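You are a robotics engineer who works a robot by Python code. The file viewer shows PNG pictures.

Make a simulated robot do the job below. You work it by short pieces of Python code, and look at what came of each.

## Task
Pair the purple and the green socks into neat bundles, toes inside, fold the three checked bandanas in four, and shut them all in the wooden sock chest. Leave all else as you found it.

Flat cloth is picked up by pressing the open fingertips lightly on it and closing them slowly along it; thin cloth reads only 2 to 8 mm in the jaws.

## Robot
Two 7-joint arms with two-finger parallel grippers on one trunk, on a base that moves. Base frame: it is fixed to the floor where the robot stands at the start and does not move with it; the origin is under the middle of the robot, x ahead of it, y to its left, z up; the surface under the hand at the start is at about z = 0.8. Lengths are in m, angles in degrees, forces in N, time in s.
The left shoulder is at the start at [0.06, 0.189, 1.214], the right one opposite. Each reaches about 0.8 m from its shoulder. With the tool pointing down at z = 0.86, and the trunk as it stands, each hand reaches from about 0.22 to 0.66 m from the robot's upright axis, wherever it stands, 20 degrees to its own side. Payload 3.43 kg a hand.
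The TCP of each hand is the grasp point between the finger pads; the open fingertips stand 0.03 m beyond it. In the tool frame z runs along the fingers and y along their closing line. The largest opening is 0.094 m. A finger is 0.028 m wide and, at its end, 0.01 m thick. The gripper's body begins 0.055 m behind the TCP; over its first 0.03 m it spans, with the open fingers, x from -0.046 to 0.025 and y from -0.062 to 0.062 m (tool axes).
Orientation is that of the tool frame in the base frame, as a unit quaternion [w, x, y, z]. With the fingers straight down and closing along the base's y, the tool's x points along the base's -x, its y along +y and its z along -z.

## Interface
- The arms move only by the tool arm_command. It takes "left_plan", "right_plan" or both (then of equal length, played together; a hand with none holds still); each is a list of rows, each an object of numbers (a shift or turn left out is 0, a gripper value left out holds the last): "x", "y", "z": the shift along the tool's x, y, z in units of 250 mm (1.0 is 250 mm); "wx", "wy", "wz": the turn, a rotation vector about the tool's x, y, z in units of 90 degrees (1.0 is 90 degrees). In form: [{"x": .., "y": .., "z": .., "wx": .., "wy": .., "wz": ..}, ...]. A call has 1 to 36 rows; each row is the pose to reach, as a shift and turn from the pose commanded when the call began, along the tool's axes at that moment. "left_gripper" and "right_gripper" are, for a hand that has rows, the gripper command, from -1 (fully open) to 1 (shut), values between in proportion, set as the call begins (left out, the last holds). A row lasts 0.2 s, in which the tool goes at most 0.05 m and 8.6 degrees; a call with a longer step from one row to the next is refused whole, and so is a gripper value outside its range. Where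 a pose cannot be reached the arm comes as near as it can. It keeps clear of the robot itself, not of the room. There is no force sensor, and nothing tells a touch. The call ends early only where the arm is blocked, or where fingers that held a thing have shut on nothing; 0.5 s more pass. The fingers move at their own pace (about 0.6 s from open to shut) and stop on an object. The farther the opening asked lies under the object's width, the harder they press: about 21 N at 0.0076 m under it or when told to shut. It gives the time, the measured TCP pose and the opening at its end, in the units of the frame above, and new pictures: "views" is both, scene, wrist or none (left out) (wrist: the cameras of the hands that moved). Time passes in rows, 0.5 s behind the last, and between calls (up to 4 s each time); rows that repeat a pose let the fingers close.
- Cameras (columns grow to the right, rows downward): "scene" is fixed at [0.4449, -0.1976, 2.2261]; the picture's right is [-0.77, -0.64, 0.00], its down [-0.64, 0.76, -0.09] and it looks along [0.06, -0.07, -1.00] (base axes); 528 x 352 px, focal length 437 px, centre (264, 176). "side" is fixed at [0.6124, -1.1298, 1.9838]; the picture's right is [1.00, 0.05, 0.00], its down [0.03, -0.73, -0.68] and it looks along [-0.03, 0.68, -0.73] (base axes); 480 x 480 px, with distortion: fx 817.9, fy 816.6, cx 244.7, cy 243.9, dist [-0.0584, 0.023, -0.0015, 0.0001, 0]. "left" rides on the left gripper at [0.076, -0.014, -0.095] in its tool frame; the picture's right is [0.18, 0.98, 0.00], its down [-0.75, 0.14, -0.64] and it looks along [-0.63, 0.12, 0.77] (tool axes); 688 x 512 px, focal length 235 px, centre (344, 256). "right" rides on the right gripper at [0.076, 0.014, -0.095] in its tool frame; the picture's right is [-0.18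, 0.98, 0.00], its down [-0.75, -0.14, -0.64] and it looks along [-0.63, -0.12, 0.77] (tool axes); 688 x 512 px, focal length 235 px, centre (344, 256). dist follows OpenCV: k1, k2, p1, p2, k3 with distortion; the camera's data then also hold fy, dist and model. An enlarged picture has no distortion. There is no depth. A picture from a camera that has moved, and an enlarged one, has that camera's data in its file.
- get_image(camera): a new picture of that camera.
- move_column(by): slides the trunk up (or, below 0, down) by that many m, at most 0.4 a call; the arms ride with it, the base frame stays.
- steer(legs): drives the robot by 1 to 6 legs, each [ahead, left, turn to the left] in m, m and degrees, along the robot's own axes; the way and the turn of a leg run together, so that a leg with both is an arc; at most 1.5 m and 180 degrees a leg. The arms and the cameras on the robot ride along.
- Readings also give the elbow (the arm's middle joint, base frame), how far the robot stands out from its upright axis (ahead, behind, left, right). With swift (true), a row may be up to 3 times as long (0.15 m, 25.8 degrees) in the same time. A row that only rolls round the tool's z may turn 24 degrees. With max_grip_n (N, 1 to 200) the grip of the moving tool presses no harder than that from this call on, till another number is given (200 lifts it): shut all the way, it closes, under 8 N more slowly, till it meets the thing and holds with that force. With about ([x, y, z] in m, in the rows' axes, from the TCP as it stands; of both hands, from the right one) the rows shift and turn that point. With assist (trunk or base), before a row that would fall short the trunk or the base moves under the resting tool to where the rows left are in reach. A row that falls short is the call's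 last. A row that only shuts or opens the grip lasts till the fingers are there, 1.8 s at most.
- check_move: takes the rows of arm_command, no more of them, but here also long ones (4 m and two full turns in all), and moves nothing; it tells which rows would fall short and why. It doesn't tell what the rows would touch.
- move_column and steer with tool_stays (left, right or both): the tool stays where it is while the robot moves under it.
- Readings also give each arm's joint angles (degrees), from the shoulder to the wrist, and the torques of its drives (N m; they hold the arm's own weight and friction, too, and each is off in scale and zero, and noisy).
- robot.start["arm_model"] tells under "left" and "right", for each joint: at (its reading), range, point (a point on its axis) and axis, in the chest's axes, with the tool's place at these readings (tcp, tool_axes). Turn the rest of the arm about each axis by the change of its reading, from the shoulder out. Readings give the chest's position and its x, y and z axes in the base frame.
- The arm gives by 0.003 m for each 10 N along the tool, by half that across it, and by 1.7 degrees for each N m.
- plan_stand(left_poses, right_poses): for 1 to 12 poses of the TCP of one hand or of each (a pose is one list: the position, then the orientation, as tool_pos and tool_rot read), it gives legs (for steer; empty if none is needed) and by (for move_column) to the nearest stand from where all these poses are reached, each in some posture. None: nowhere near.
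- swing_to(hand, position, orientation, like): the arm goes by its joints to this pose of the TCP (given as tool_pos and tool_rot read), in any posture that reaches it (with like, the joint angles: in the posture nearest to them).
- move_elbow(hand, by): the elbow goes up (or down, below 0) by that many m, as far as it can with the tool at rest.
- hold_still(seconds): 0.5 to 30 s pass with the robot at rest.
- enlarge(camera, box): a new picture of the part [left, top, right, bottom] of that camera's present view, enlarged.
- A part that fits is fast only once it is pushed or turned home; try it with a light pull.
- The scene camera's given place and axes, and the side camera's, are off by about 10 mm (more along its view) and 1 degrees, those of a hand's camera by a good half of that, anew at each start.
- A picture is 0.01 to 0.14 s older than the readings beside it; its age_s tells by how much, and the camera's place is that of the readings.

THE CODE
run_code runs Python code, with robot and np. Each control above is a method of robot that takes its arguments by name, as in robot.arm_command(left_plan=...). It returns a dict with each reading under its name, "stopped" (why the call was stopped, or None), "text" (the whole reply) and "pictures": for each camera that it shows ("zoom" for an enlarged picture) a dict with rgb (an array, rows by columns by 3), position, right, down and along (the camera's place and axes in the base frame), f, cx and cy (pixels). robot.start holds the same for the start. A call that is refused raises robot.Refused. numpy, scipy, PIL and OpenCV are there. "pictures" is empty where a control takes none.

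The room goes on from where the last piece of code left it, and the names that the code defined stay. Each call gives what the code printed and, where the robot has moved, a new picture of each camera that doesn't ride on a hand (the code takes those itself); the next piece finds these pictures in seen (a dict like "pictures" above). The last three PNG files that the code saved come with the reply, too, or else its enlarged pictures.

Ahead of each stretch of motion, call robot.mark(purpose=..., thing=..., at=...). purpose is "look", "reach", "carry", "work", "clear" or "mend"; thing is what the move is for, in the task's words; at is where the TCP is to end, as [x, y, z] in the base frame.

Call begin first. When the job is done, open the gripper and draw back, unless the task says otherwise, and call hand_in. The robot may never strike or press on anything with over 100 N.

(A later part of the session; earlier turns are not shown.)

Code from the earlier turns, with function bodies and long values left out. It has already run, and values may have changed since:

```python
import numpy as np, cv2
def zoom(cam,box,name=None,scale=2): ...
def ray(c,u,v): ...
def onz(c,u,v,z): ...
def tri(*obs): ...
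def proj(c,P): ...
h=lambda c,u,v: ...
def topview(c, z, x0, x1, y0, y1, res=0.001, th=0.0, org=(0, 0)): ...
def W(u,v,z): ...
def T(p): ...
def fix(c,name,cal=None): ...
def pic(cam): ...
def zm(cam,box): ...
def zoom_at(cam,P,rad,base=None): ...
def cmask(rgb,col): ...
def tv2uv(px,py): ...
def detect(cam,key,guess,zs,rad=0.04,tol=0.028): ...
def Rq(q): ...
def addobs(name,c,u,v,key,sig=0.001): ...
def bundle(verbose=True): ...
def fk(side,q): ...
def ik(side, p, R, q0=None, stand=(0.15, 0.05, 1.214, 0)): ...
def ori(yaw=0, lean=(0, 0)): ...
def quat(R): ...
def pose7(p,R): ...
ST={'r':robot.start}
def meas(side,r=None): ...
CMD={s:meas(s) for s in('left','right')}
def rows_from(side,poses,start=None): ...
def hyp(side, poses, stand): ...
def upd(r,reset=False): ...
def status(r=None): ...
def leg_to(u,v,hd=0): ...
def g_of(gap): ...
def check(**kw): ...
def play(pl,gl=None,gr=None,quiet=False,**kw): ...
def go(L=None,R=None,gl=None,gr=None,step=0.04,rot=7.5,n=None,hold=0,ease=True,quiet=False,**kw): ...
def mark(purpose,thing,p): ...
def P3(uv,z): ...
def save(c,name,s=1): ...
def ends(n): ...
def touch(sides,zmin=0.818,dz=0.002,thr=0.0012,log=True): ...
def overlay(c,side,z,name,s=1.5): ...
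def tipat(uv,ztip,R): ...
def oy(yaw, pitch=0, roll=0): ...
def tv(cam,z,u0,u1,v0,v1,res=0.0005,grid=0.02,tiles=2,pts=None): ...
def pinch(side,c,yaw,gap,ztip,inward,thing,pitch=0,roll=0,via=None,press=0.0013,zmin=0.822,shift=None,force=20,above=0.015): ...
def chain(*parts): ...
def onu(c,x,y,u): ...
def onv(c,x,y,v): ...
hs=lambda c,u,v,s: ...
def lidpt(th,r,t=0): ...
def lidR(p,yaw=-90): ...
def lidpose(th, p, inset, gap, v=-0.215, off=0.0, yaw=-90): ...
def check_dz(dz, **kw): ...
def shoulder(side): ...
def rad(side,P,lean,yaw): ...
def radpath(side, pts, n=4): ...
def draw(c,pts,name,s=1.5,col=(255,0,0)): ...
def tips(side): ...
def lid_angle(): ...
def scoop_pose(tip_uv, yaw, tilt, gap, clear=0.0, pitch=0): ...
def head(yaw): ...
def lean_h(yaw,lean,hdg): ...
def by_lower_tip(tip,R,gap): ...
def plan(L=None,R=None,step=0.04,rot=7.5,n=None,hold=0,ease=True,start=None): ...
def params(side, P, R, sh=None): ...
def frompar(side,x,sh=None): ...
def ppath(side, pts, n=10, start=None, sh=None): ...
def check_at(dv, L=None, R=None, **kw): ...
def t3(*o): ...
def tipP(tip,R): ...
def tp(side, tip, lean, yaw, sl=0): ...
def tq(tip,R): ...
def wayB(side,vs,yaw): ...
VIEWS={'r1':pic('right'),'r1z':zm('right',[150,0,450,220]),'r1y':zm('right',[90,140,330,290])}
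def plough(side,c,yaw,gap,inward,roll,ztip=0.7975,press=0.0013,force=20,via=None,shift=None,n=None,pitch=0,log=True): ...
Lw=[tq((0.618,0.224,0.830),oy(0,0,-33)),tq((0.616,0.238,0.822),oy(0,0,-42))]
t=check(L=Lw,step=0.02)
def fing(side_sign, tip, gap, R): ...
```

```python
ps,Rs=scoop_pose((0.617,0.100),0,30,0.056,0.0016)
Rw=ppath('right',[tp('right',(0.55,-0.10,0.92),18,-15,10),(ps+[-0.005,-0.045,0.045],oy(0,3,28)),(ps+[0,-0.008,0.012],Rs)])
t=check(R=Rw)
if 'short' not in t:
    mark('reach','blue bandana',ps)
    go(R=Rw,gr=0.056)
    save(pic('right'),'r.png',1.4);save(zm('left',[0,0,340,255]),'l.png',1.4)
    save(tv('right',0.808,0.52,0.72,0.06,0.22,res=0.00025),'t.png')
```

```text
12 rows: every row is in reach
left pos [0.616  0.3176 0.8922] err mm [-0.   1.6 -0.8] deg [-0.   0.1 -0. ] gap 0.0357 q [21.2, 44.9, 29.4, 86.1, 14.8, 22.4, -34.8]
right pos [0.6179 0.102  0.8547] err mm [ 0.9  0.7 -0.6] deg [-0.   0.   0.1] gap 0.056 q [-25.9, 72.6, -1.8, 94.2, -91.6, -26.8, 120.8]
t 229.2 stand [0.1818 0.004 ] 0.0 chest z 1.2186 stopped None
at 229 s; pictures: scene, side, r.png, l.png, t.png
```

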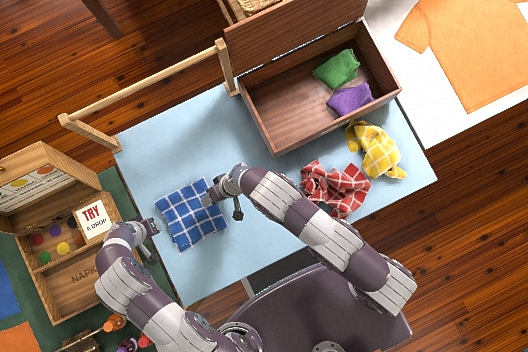

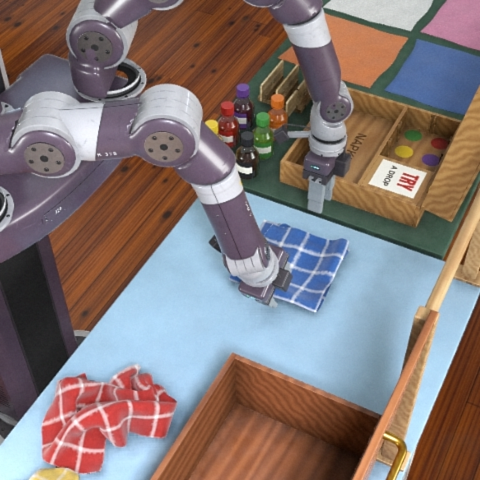

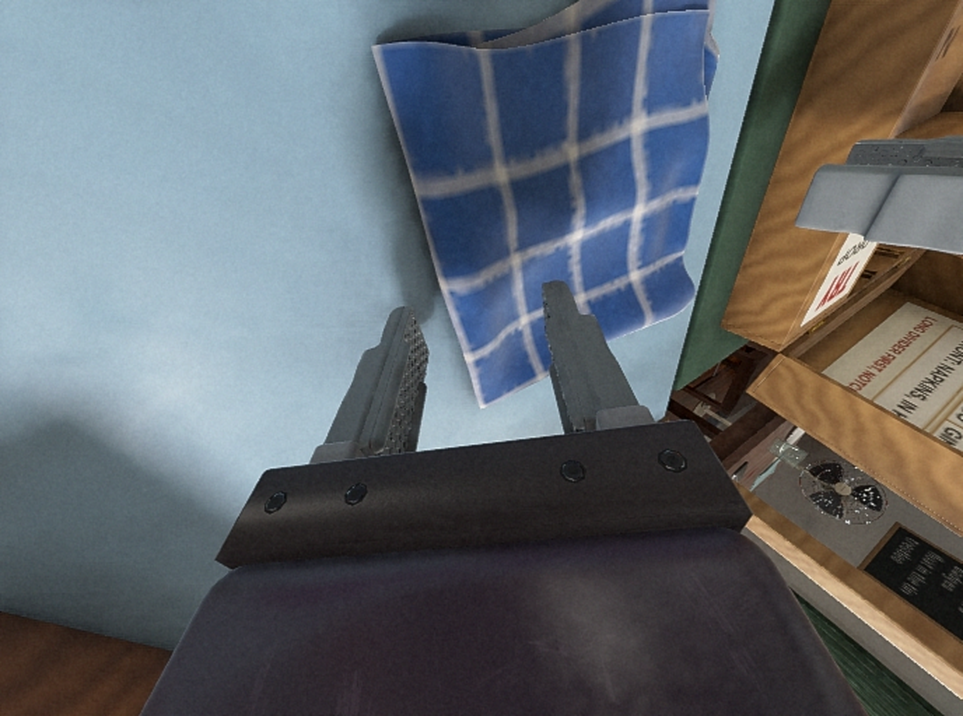

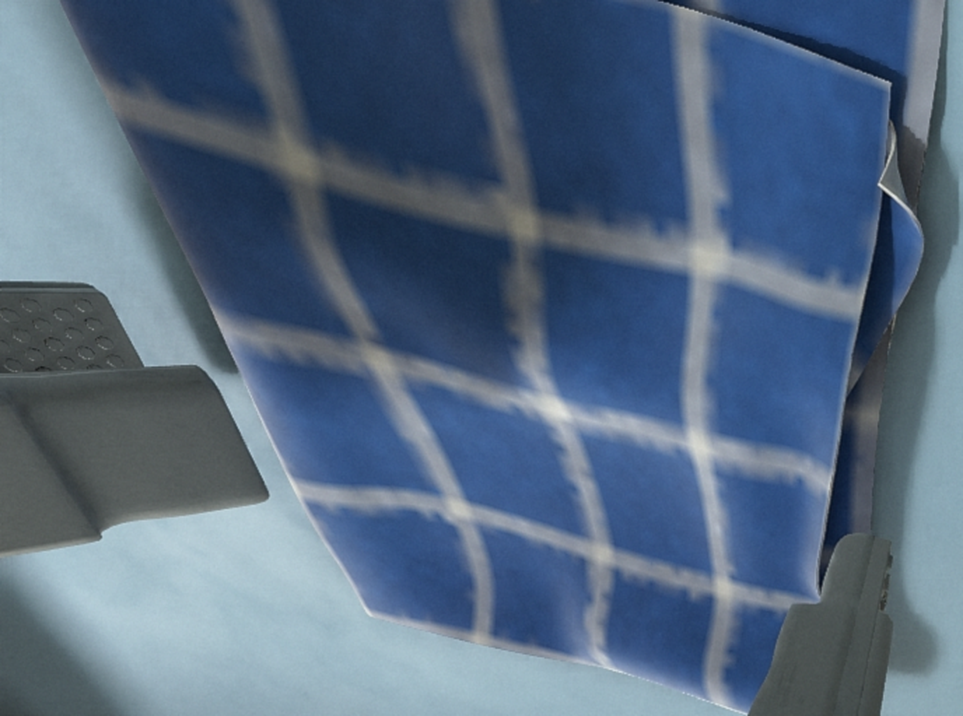

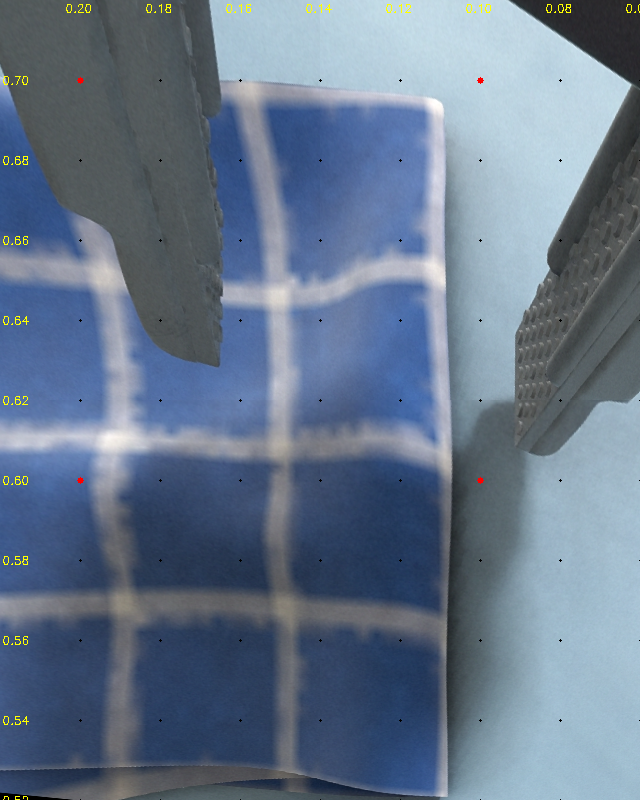

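```python
VIEWS['s_red']=zm('scene',[290,140,390,235]);VIEWS['d_red']=zm('side',[30,345,190,480])
p1,Rs=scoop_pose((0.612,0.104),0,30,0.056,0.0018)
p2,_=scoop_pose((0.612,0.128),0,30,0.012,0.0016)
go(R=[(p1,Rs)],n=2,quiet=True);print((meas('right')[0]-CMD['right'][0]).round(4))
go(R=[(p2,Rs)],gr=0,n=4,hold=2,ease=False,max_grip_n=15)
save(zm('right',[230,60,470,280]),'r.png',1.4);save(zm('left',[0,0,340,255]),'l.png',1.4)
```

```text
[ 0.0008  0.0003 -0.    ]
left pos [0.6161 0.3179 0.8922] err mm [ 0.1  1.9 -0.8] deg [ 0. -0.  0.] gap 0.0357 q [21.2, 44.9, 29.4, 86.1, 14.7, 22.4, -34.7]
right pos [0.6127 0.119  0.8325] err mm [0.7 0.8 0.2] deg [-0.1  0.2 -0.1] gap 0.0039 q [-28.3, 76.5, -1.6, 90.2, -89.7, -26.2, 121.3]
t 231.8 stand [0.1818 0.004 ] 0.0 chest z 1.2186 stopped None
at 232 s; pictures: scene, side, r.png, l.png
```

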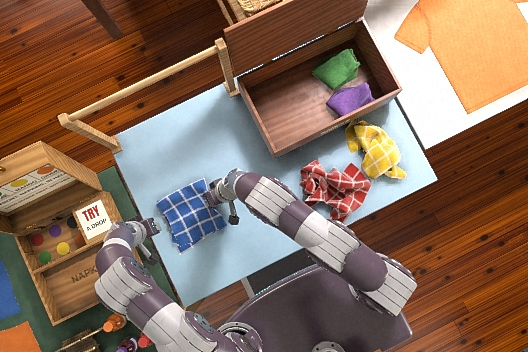

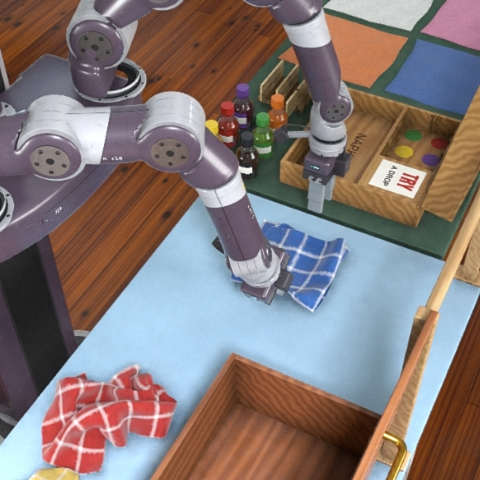

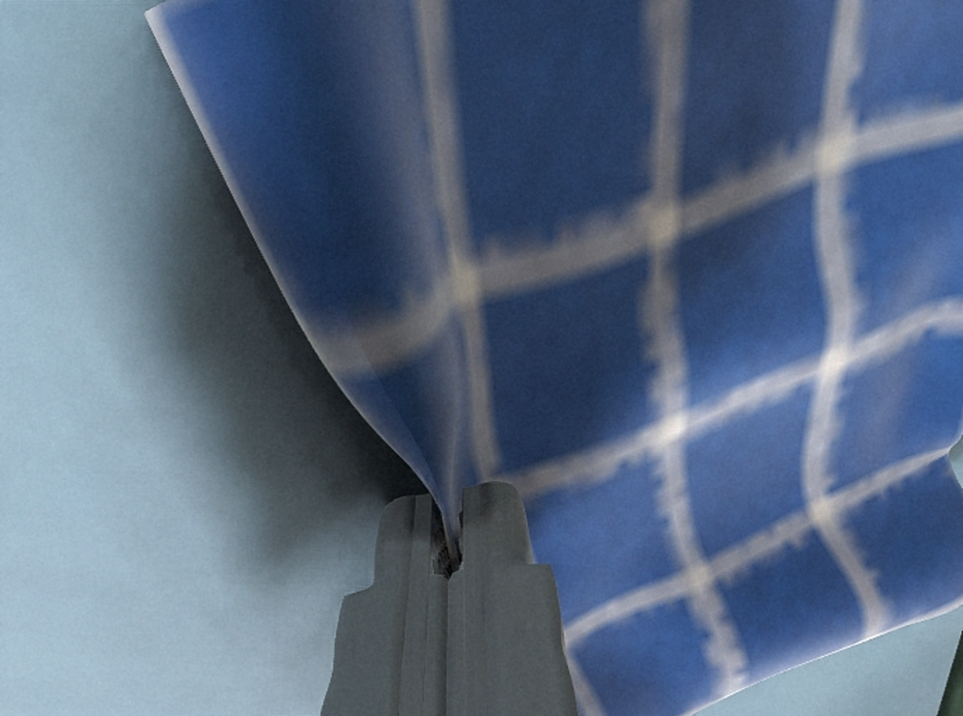

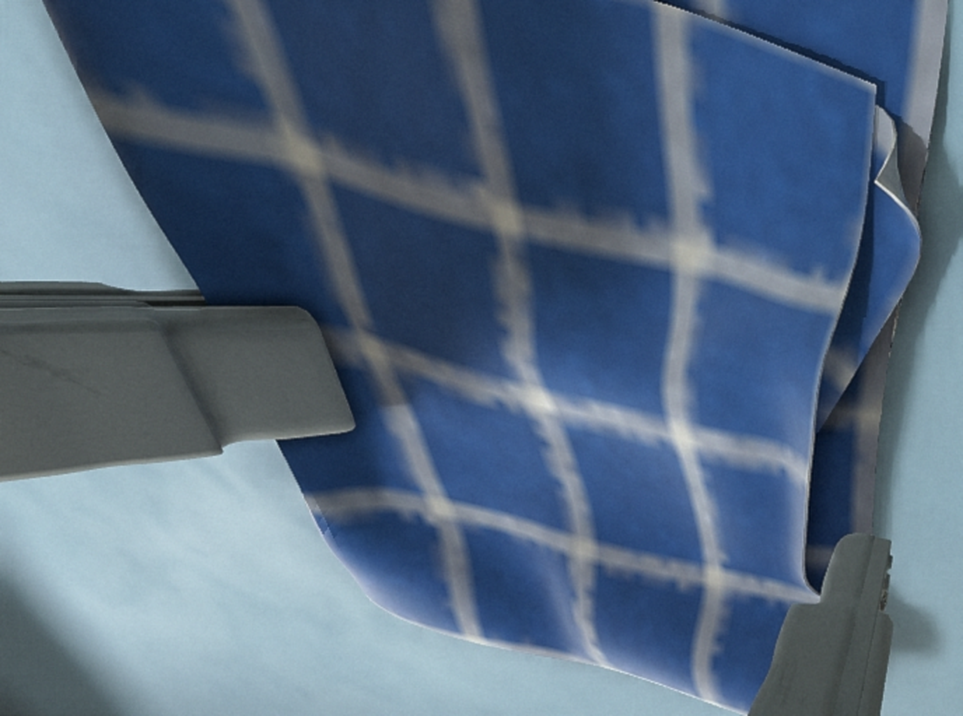

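```python
save(tv('scene',0.815,0.34,0.66,-0.53,-0.09,res=0.0004),'t.png')
save(zm('side',[30,350,190,480]),'z.png',2)
save(VIEWS['r1z'],'r.png',1.5)
```

```text
at 232 s; pictures: t.png, z.png, r.png
```

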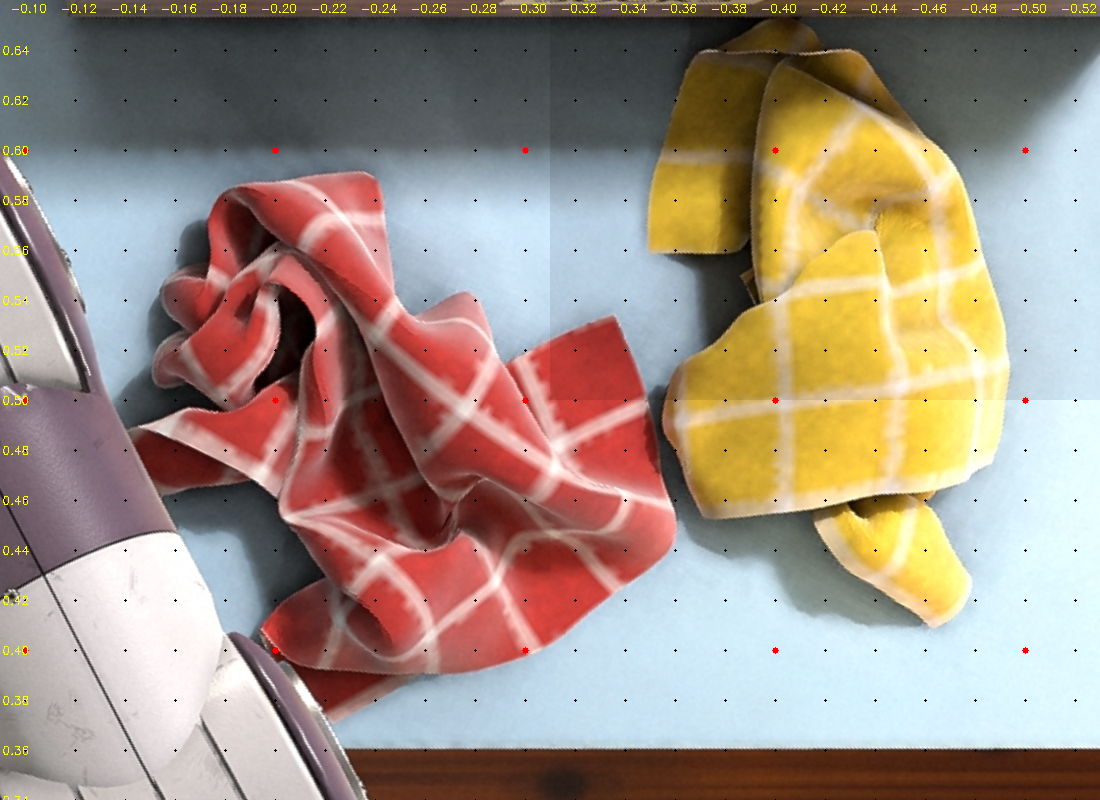

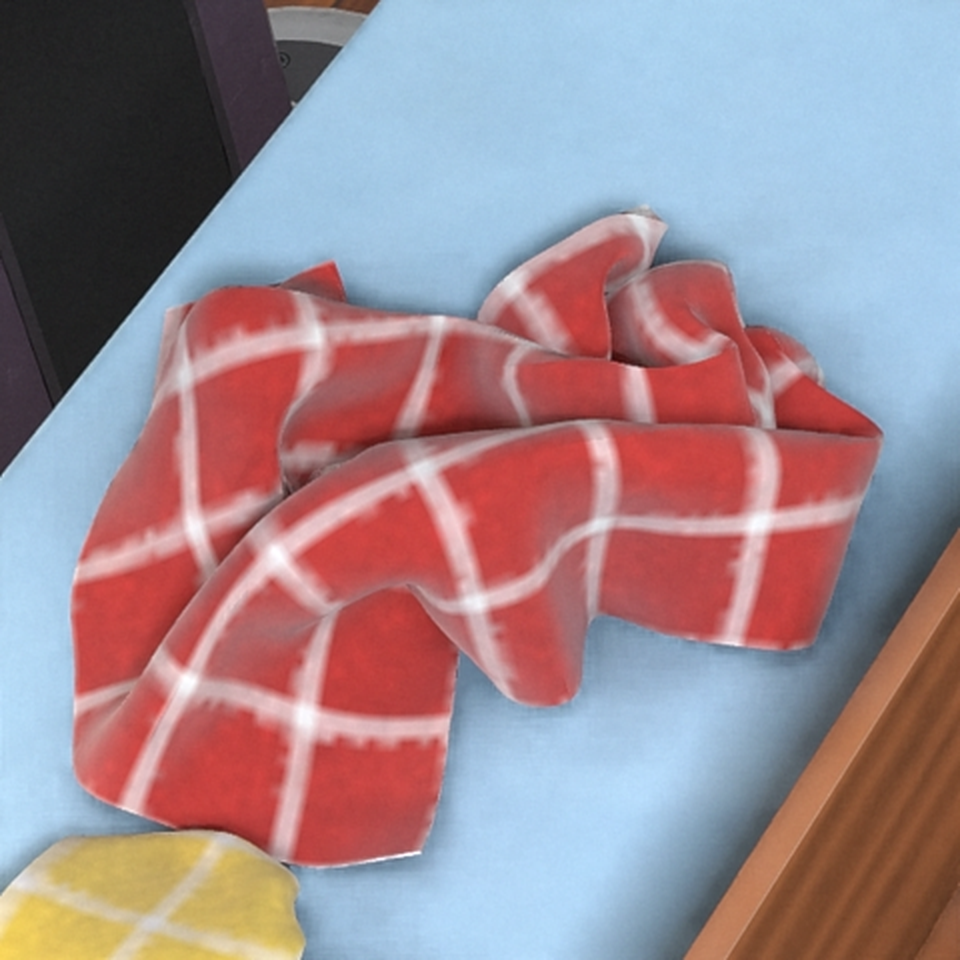

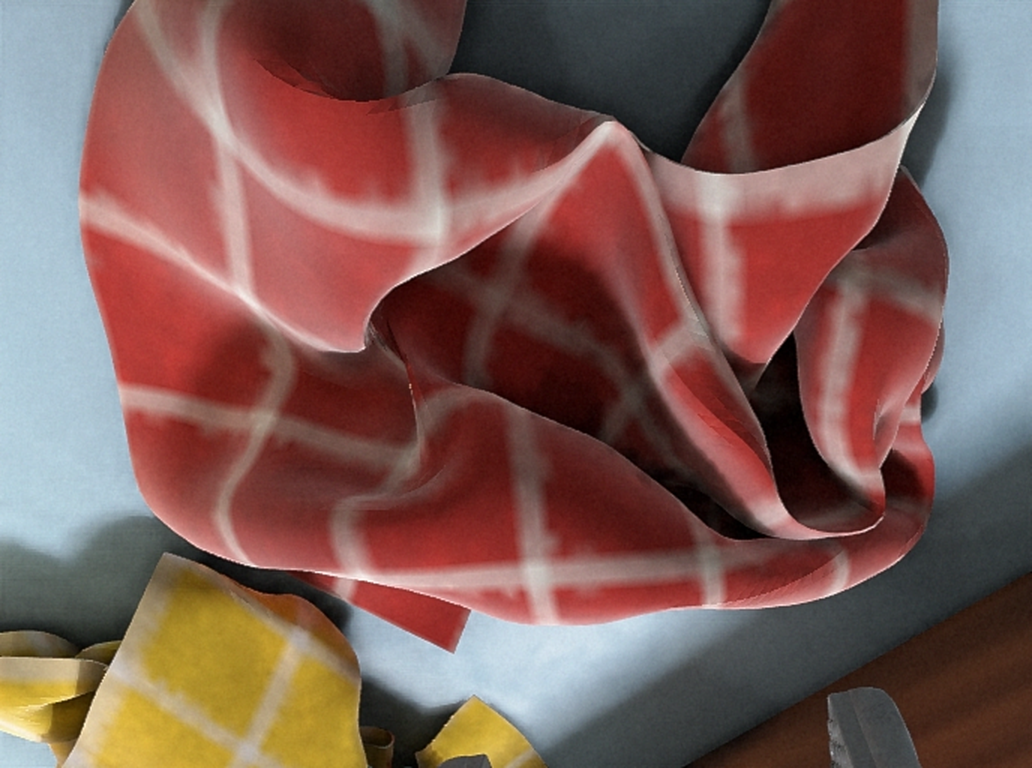

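```python
def campts(side,p,R):
    y=0.014 if side=='right' else -0.014
    return np.array([p+R@(np.array([0.076,y,-0.095])+np.array([a,b,c])) for a in(-0.005,0.027) for b in(-0.02,0.02) for c in(-0.03,0.009)])
def bodypts(p,R): return np.array([p+R@[a,b,c] for a in(-0.046,0.025) for b in(-0.062,0.062) for c in(-0.055,-0.11)])
q0=np.array(ST['r']['right_joint angles'])
for cz in (1.219,1.18,1.15,1.12):
  for pitch,roll in((8,20),(8,30),(12,22),(15,22)):
    R=oy(0,pitch,roll);p,_=tq((0.795,-0.30,0.825),R);q,e=ik('right',p,R,[25,84,-2,43,-145,-65,135],stand=(0.182,0.004,cz,0))
    c=campts('right',p,R);low=c[c[:,2]<0.94]
    print(cz,pitch,roll,q.round(0),round(e,4),'cam min u below rim',low[:,0].min().round(3) if len(low) else None,'zmin',c[:,2].min().round(3))
```

```text
1.219 8 20 [  21.   95.   -2.   31. -155.  -59.  144.] 0.0 cam min u below rim 0.676 zmin 0.917
1.219 8 30 [  24.  109.  -12.   20. -148.  -71.  142.] 0.0096 cam min u below rim 0.677 zmin 0.907
1.219 12 22 [  22.   91.   -1.   39. -148.  -53.  136.] 0.0 cam min u below rim 0.669 zmin 0.907
1.219 15 22 [  22.   87.    3.   44. -144.  -48.  130.] 0.0 cam min u below rim 0.659 zmin 0.9
1.18 8 20 [  21.   87.   -3.   42. -154.  -57.  143.] 0.0 cam min u below rim 0.676 zmin 0.917
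1.18 8 30 [  24.  105.  -12.   20. -149.  -76.  144.] 0.0017 cam min u below rim 0.677 zmin 0.907
1.18 12 22 [  22.   83.   -0.   47. -148.  -52.  135.] 0.0 cam min u below rim 0.669 zmin 0.907
1.18 15 22 [  22.   81.    1.   52. -144.  -48.  130.] 0.0 cam min u below rim 0.659 zmin 0.9
1.15 8 20 [  21.   81.   -2.   46. -154.  -57.  143.] 0.0 cam min u below rim 0.676 zmin 0.917
1.15 8 30 [  24.   93.   -8.   31. -148.  -72.  141.] 0.0 cam min u below rim 0.677 zmin 0.907
1.15 12 22 [  22.   78.    1.   51. -148.  -53.  136.] 0.0 cam min u below rim 0.669 zmin 0.907
1.15 15 22 [  22.   75.    3.   55. -144.  -48.  130.] 0.0 cam min u below rim 0.659 zmin 0.9
1.12 8 20 [  21.   76.   -1.   49. -155.  -58.  144.] 0.0 cam min u below rim 0.676 zmin 0.917
1.12 8 30 [  24.   86.   -5.   36. -148.  -72.  141.] 0.0 cam min u below rim 0.677 zmin 0.907
1.12 12 22 [  22.   73.    3.   53. -149.  -54.  137.] 0.0 cam min u below rim 0.669 zmin 0.907
1.12 15 22 [  22.   68.    8.   54. -145.  -50.  132.] 0.0 cam min u below rim 0.659 zmin 0.9
at 232 s; pictures: none, as the robot has not moved
```

```python
pts=[((0.614,0.131,0.86),0,28),((0.635,0.11,0.96),2,26),((0.70,0.035,1.07),8,25),((0.775,-0.085,1.122),10,25),((0.795,-0.16,1.10),9,25),((0.795,-0.172,1.03),8,25)]
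Rw=[tq(t_,oy(0,p_,r_)) for t_,p_,r_ in pts]
t=check(R=Rw,step=0.03)
if 'short' not in t:
    mark('carry','blue bandana',tq((0.795,-0.30,0.825),oy(0,8,20))[0])
    go(R=Rw,step=0.03)
    save(pic('right'),'r.png',1.4);save(pic('left'),'l.png',1.4);save(zm('side',[180,230,430,480]),'z.png',2)
```

```text
24 rows: every row is in reach
left pos [0.6159 0.3171 0.8925] err mm [-0.1  1.  -0.5] deg [ 0. -0.  0.] gap 0.0357 q [21.2, 44.8, 29.5, 86.1, 14.8, 22.3, -34.9]
right pos [ 0.7918 -0.1852  1.0559] err mm [ 0.6 -0.6 -1. ] deg [ 0.1 -0.4  0.3] gap 0.003 q [9.6, 62.9, -12.3, 73.7, -148.0, -56.4, 149.9]
t 237.2 stand [0.1818 0.004 ] 0.0 chest z 1.2188 stopped None
at 238 s; pictures: scene, side, r.png, l.png, z.png
```

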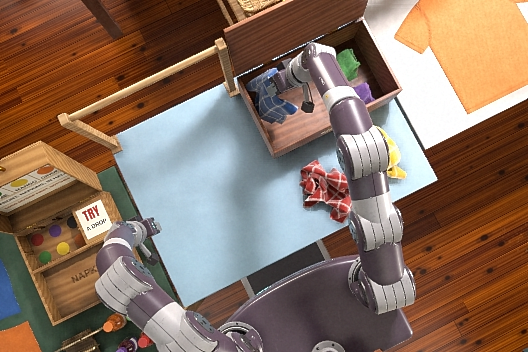

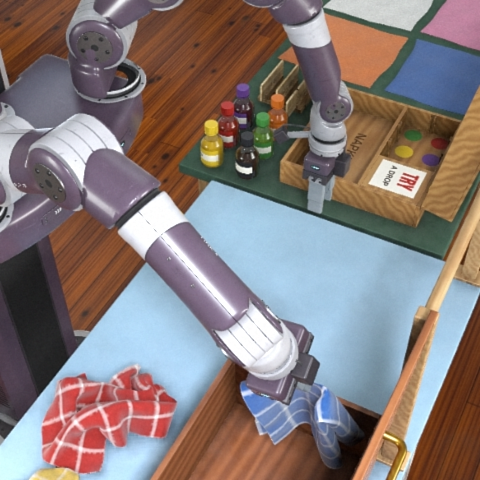

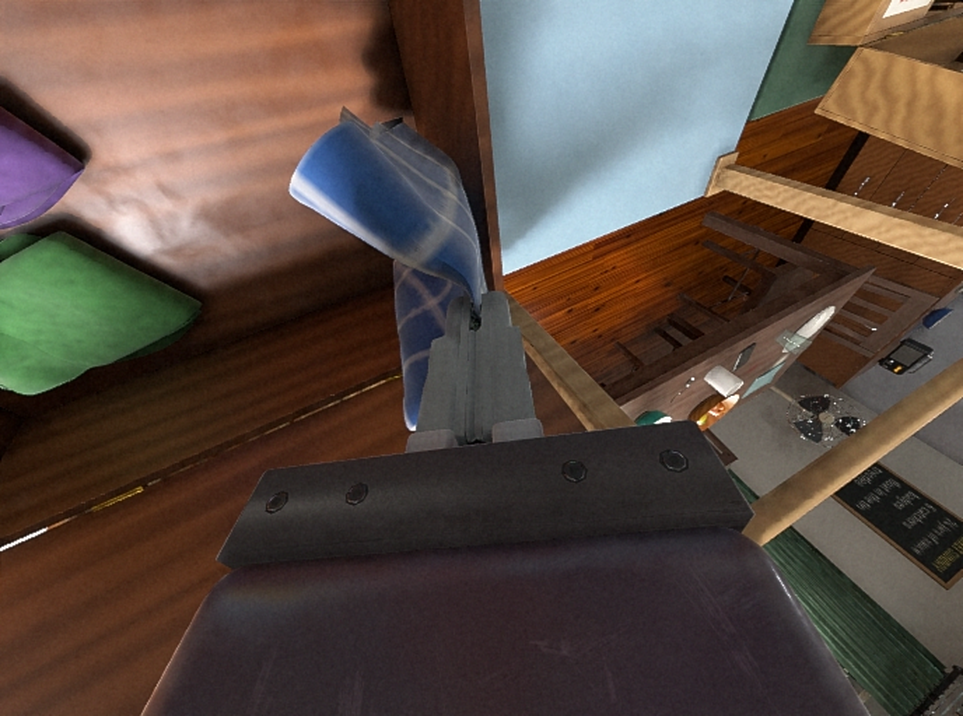

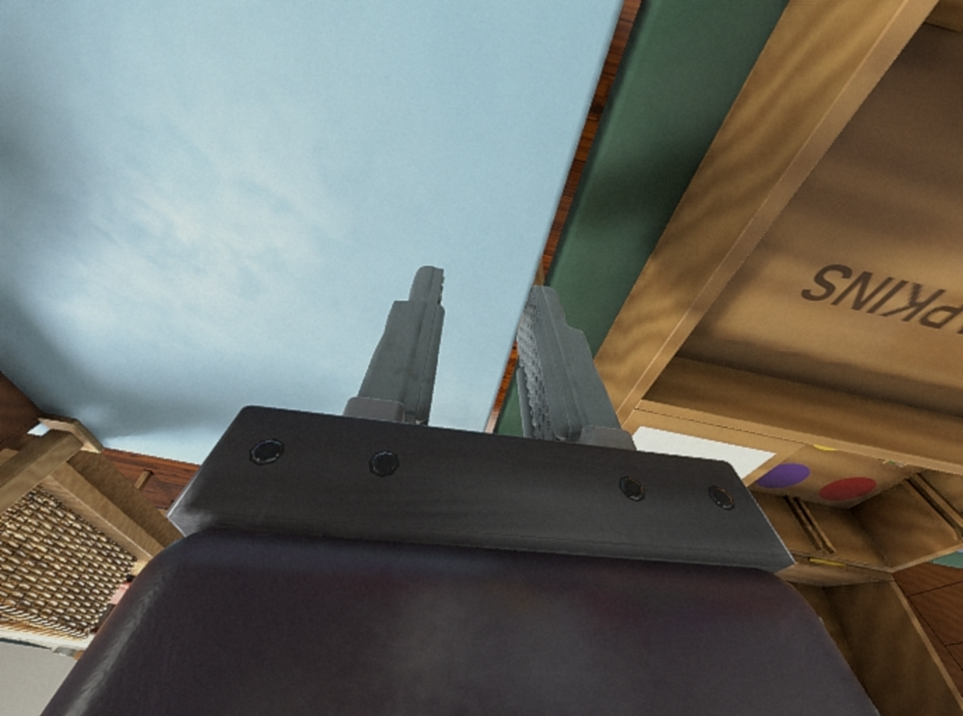

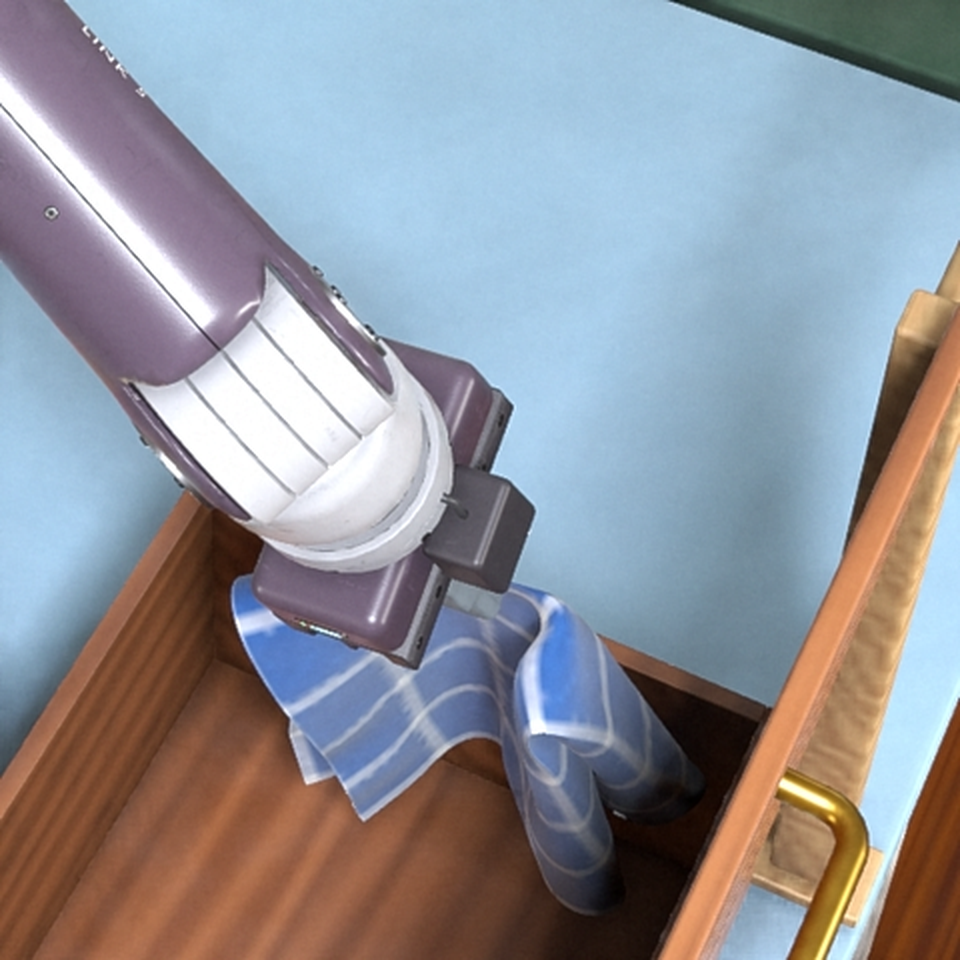

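```python
save(zm('scene',[235,50,315,140]),'t.png',2)
save(zm('right',[190,60,390,320]),'r.png',1.6)
save(zm('side',[230,365,380,480]),'z.png',2)
```

```text
at 238 s; pictures: t.png, r.png, z.png
```

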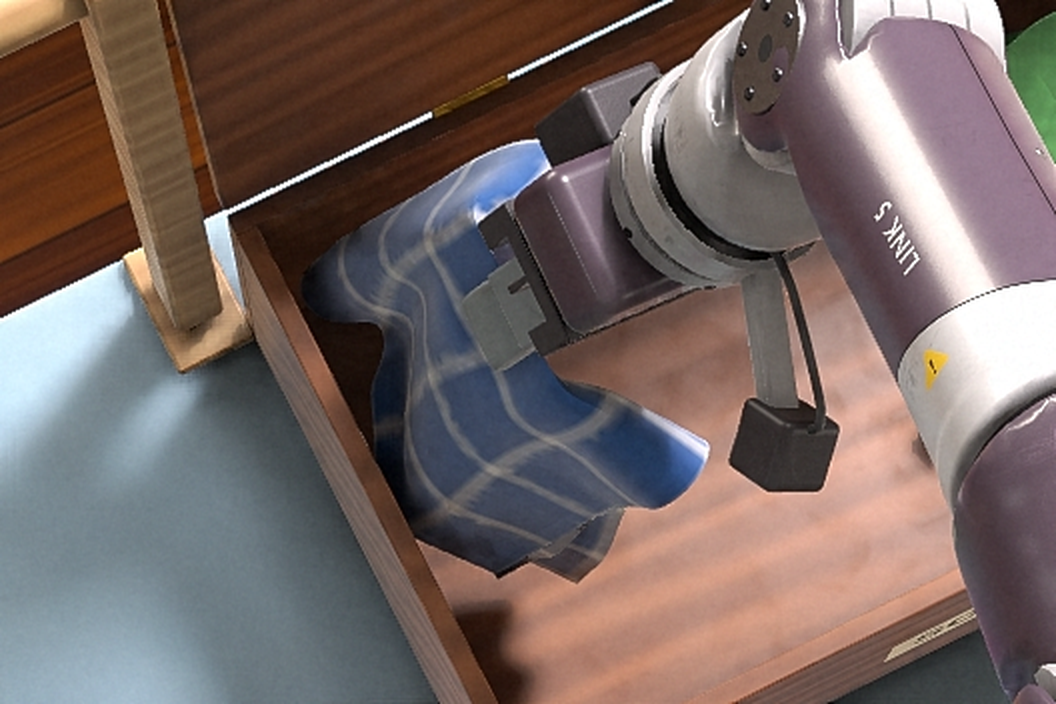

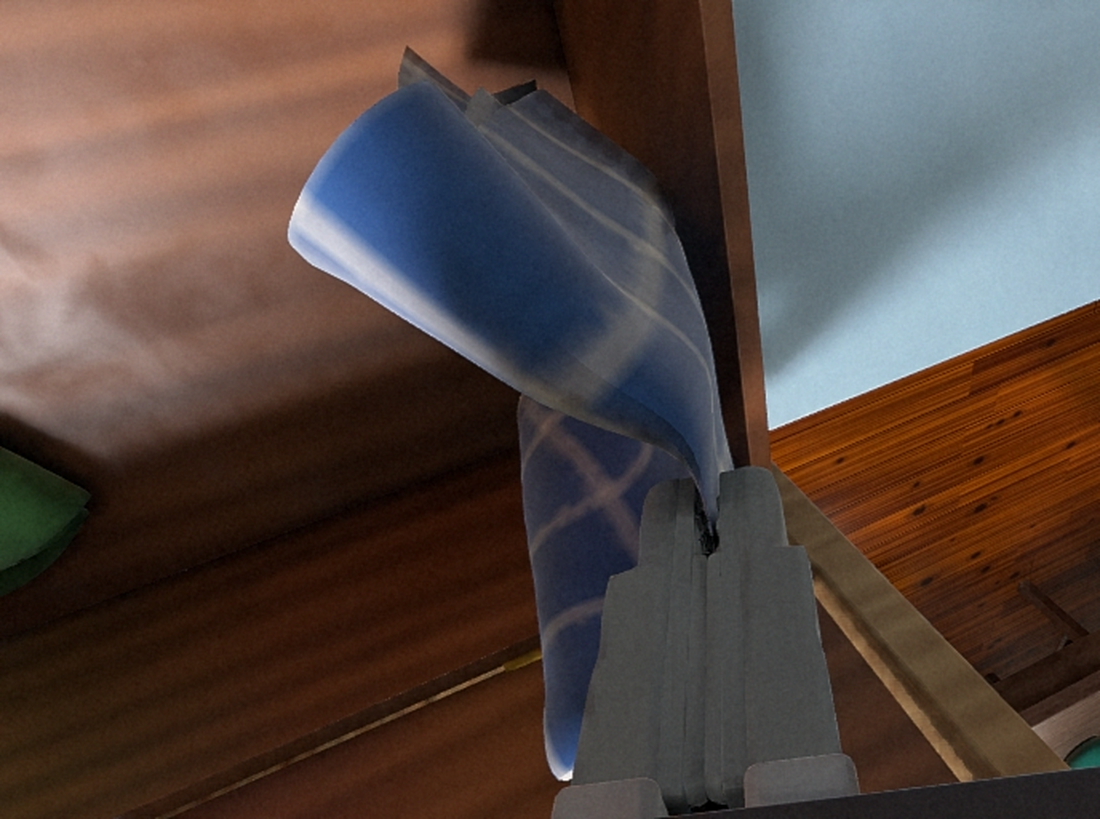

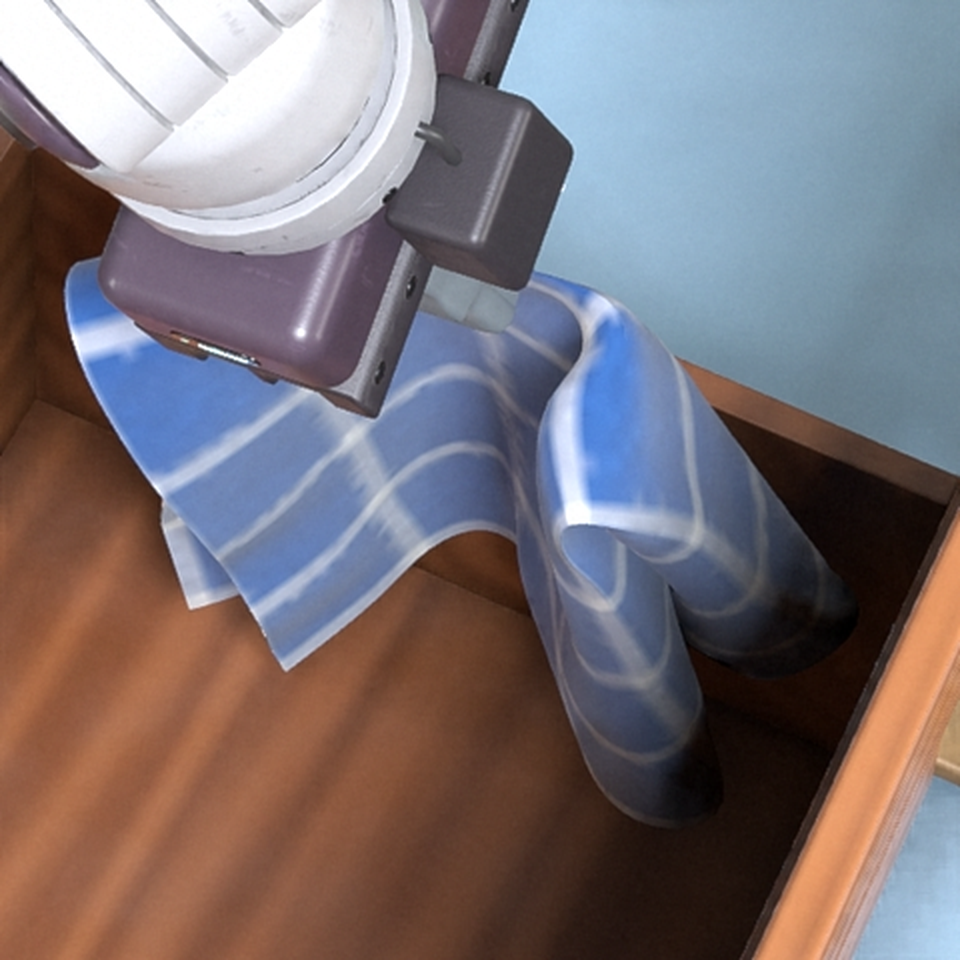

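```python
pts=[((0.793,-0.168,0.985),8,25),((0.792,-0.19,0.958),8,25),((0.791,-0.238,0.935),8,24),((0.791,-0.28,0.898),8,23),((0.791,-0.304,0.858),8,22),((0.791,-0.315,0.828),8,21)]
Rw=[tq(t_,oy(0,p_,r_)) for t_,p_,r_ in pts]
print([campts('right',*w)[:,0].min().round(3) for w in Rw])
t=check(R=Rw,step=0.022)
if 'short' not in t:
    go(R=Rw,step=0.022)
    save(pic('right'),'r.png',1.4);save(tv('scene',0.815,0.64,0.94,-0.56,-0.10,res=0.0005),'t.png');save(zm('side',[200,350,390,480]),'z.png',2)
```

```text
[np.float64(0.669), np.float64(0.668), np.float64(0.667), np.float64(0.667), np.float64(0.667), np.float64(0.667)]
14 rows: every row is in reach
left pos [0.6162 0.3165 0.8929] err mm [ 0.2  0.5 -0.1] deg [ 0.1  0.1 -0. ] gap 0.0357 q [21.2, 44.8, 29.5, 86.1, 14.8, 22.3, -34.9]
right pos [ 0.7875 -0.3265  0.8553] err mm [ 0.4 -0.8 -0.4] deg [ 0.1 -0.  -0. ] gap 0.003 q [22.6, 98.6, -11.2, 36.4, -153.8, -60.0, 141.6]
t 241.7 stand [0.1818 0.004 ] 0.0 chest z 1.2188 stopped None
at 242 s; pictures: scene, side, r.png, t.png, z.png
```

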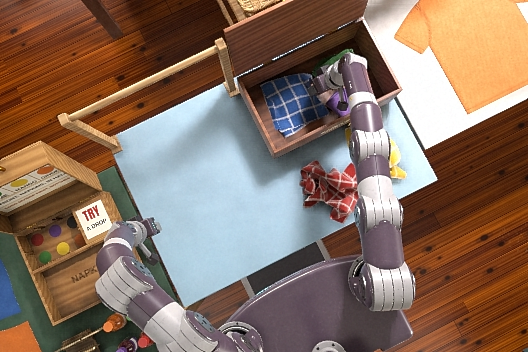

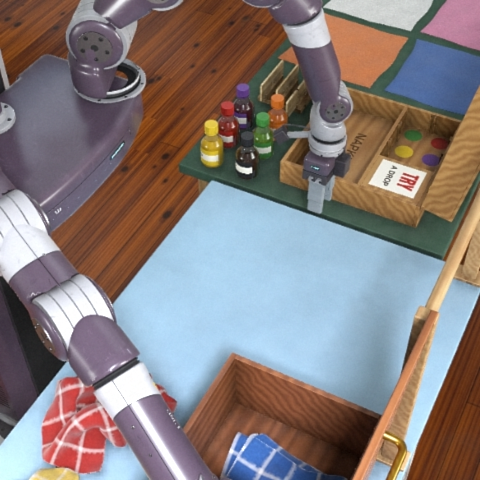

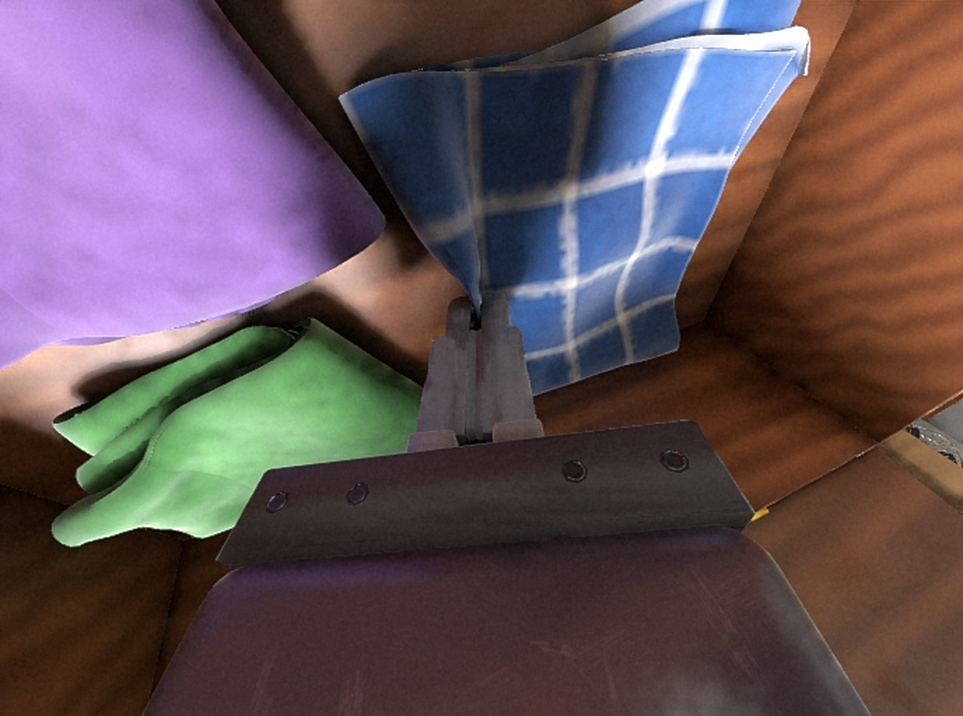

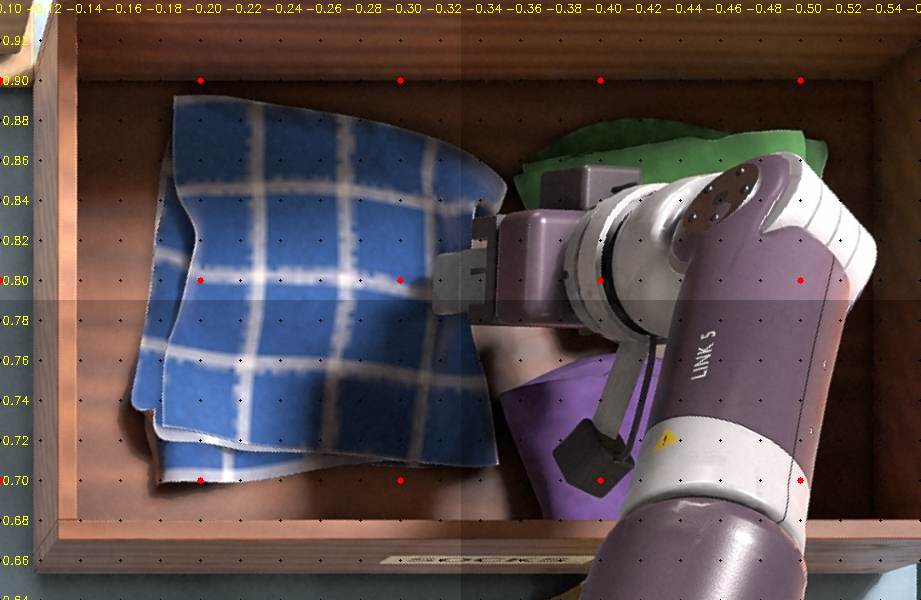

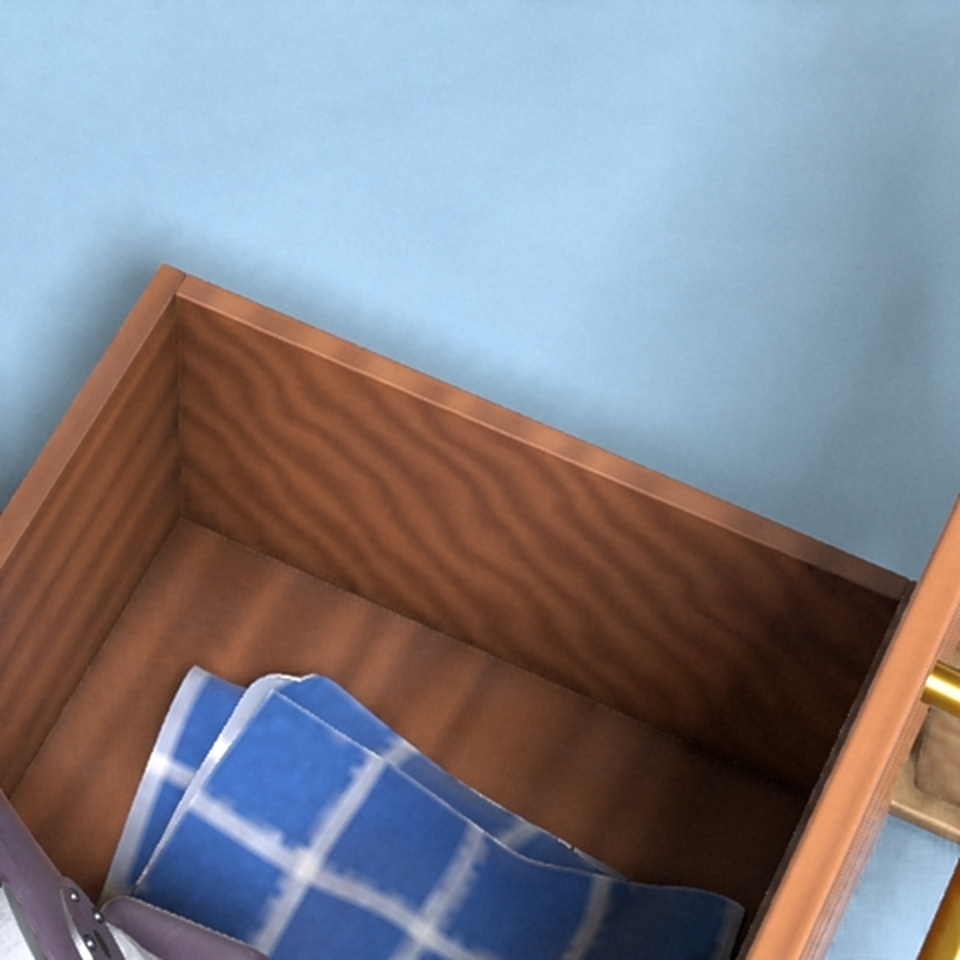

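```python
R0_=CMD['right'][1]
w=[tq((0.791,-0.340,0.836),R0_),tq((0.788,-0.352,0.865),oy(0,9,21)),tq((0.78,-0.35,0.925),oy(-3,12,21)),
   tp('right',(0.73,-0.345,0.99),24,-25,18),tp('right',(0.63,-0.338,0.985),28,-55,9),tp('right',(0.55,-0.333,0.91),18,-90,1),tp('right',(0.521,-0.331,0.845),5,-113,0)]
Rw=ppath('right',w)
t=check(R=Rw,step=0.035)
if 'short' not in t:
    pl=plan(R=Rw,step=0.035)
    mark('clear','blue bandana',w[2][0])
    pl={'right':[CMD['right']]+pl['right']}
    k=next(i for i,(p,R) in enumerate(pl['right']) if p[2]>0.96)
    play({'right':pl['right'][:k]},gr=0.026,quiet=True)
    mark('reach','red bandana',Rw[-1][0])
    play({'right':pl['right'][k:]},gr=0.042)
    save(pic('right'),'r.png',1.4);save(tv('scene',0.815,0.64,0.94,-0.56,-0.10,res=0.0005),'t.png');save(tv('right',0.799,0.46,0.58,-0.40,-0.26,res=0.0002),'z.png')
```

```text
23 rows: every row is in reach
left pos [0.6164 0.3164 0.8928] err mm [ 0.4  0.4 -0.2] deg [ 0.1  0.1 -0. ] gap 0.0357 q [21.2, 45.1, 30.7, 84.6, 14.8, 22.3, -34.8]
right pos [ 0.5177 -0.3301  0.8744] err mm [-1.  -0.3 -0.5] deg [ 0.1  0.2 -0. ] gap 0.042 q [28.0, 28.8, 54.6, 91.9, 3.3, -0.2, 81.5]
t 247.8 stand [0.1818 0.004 ] 0.0 chest z 1.2231 stopped None
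at 248 s; pictures: scene, side, r.png, t.png, z.png
```

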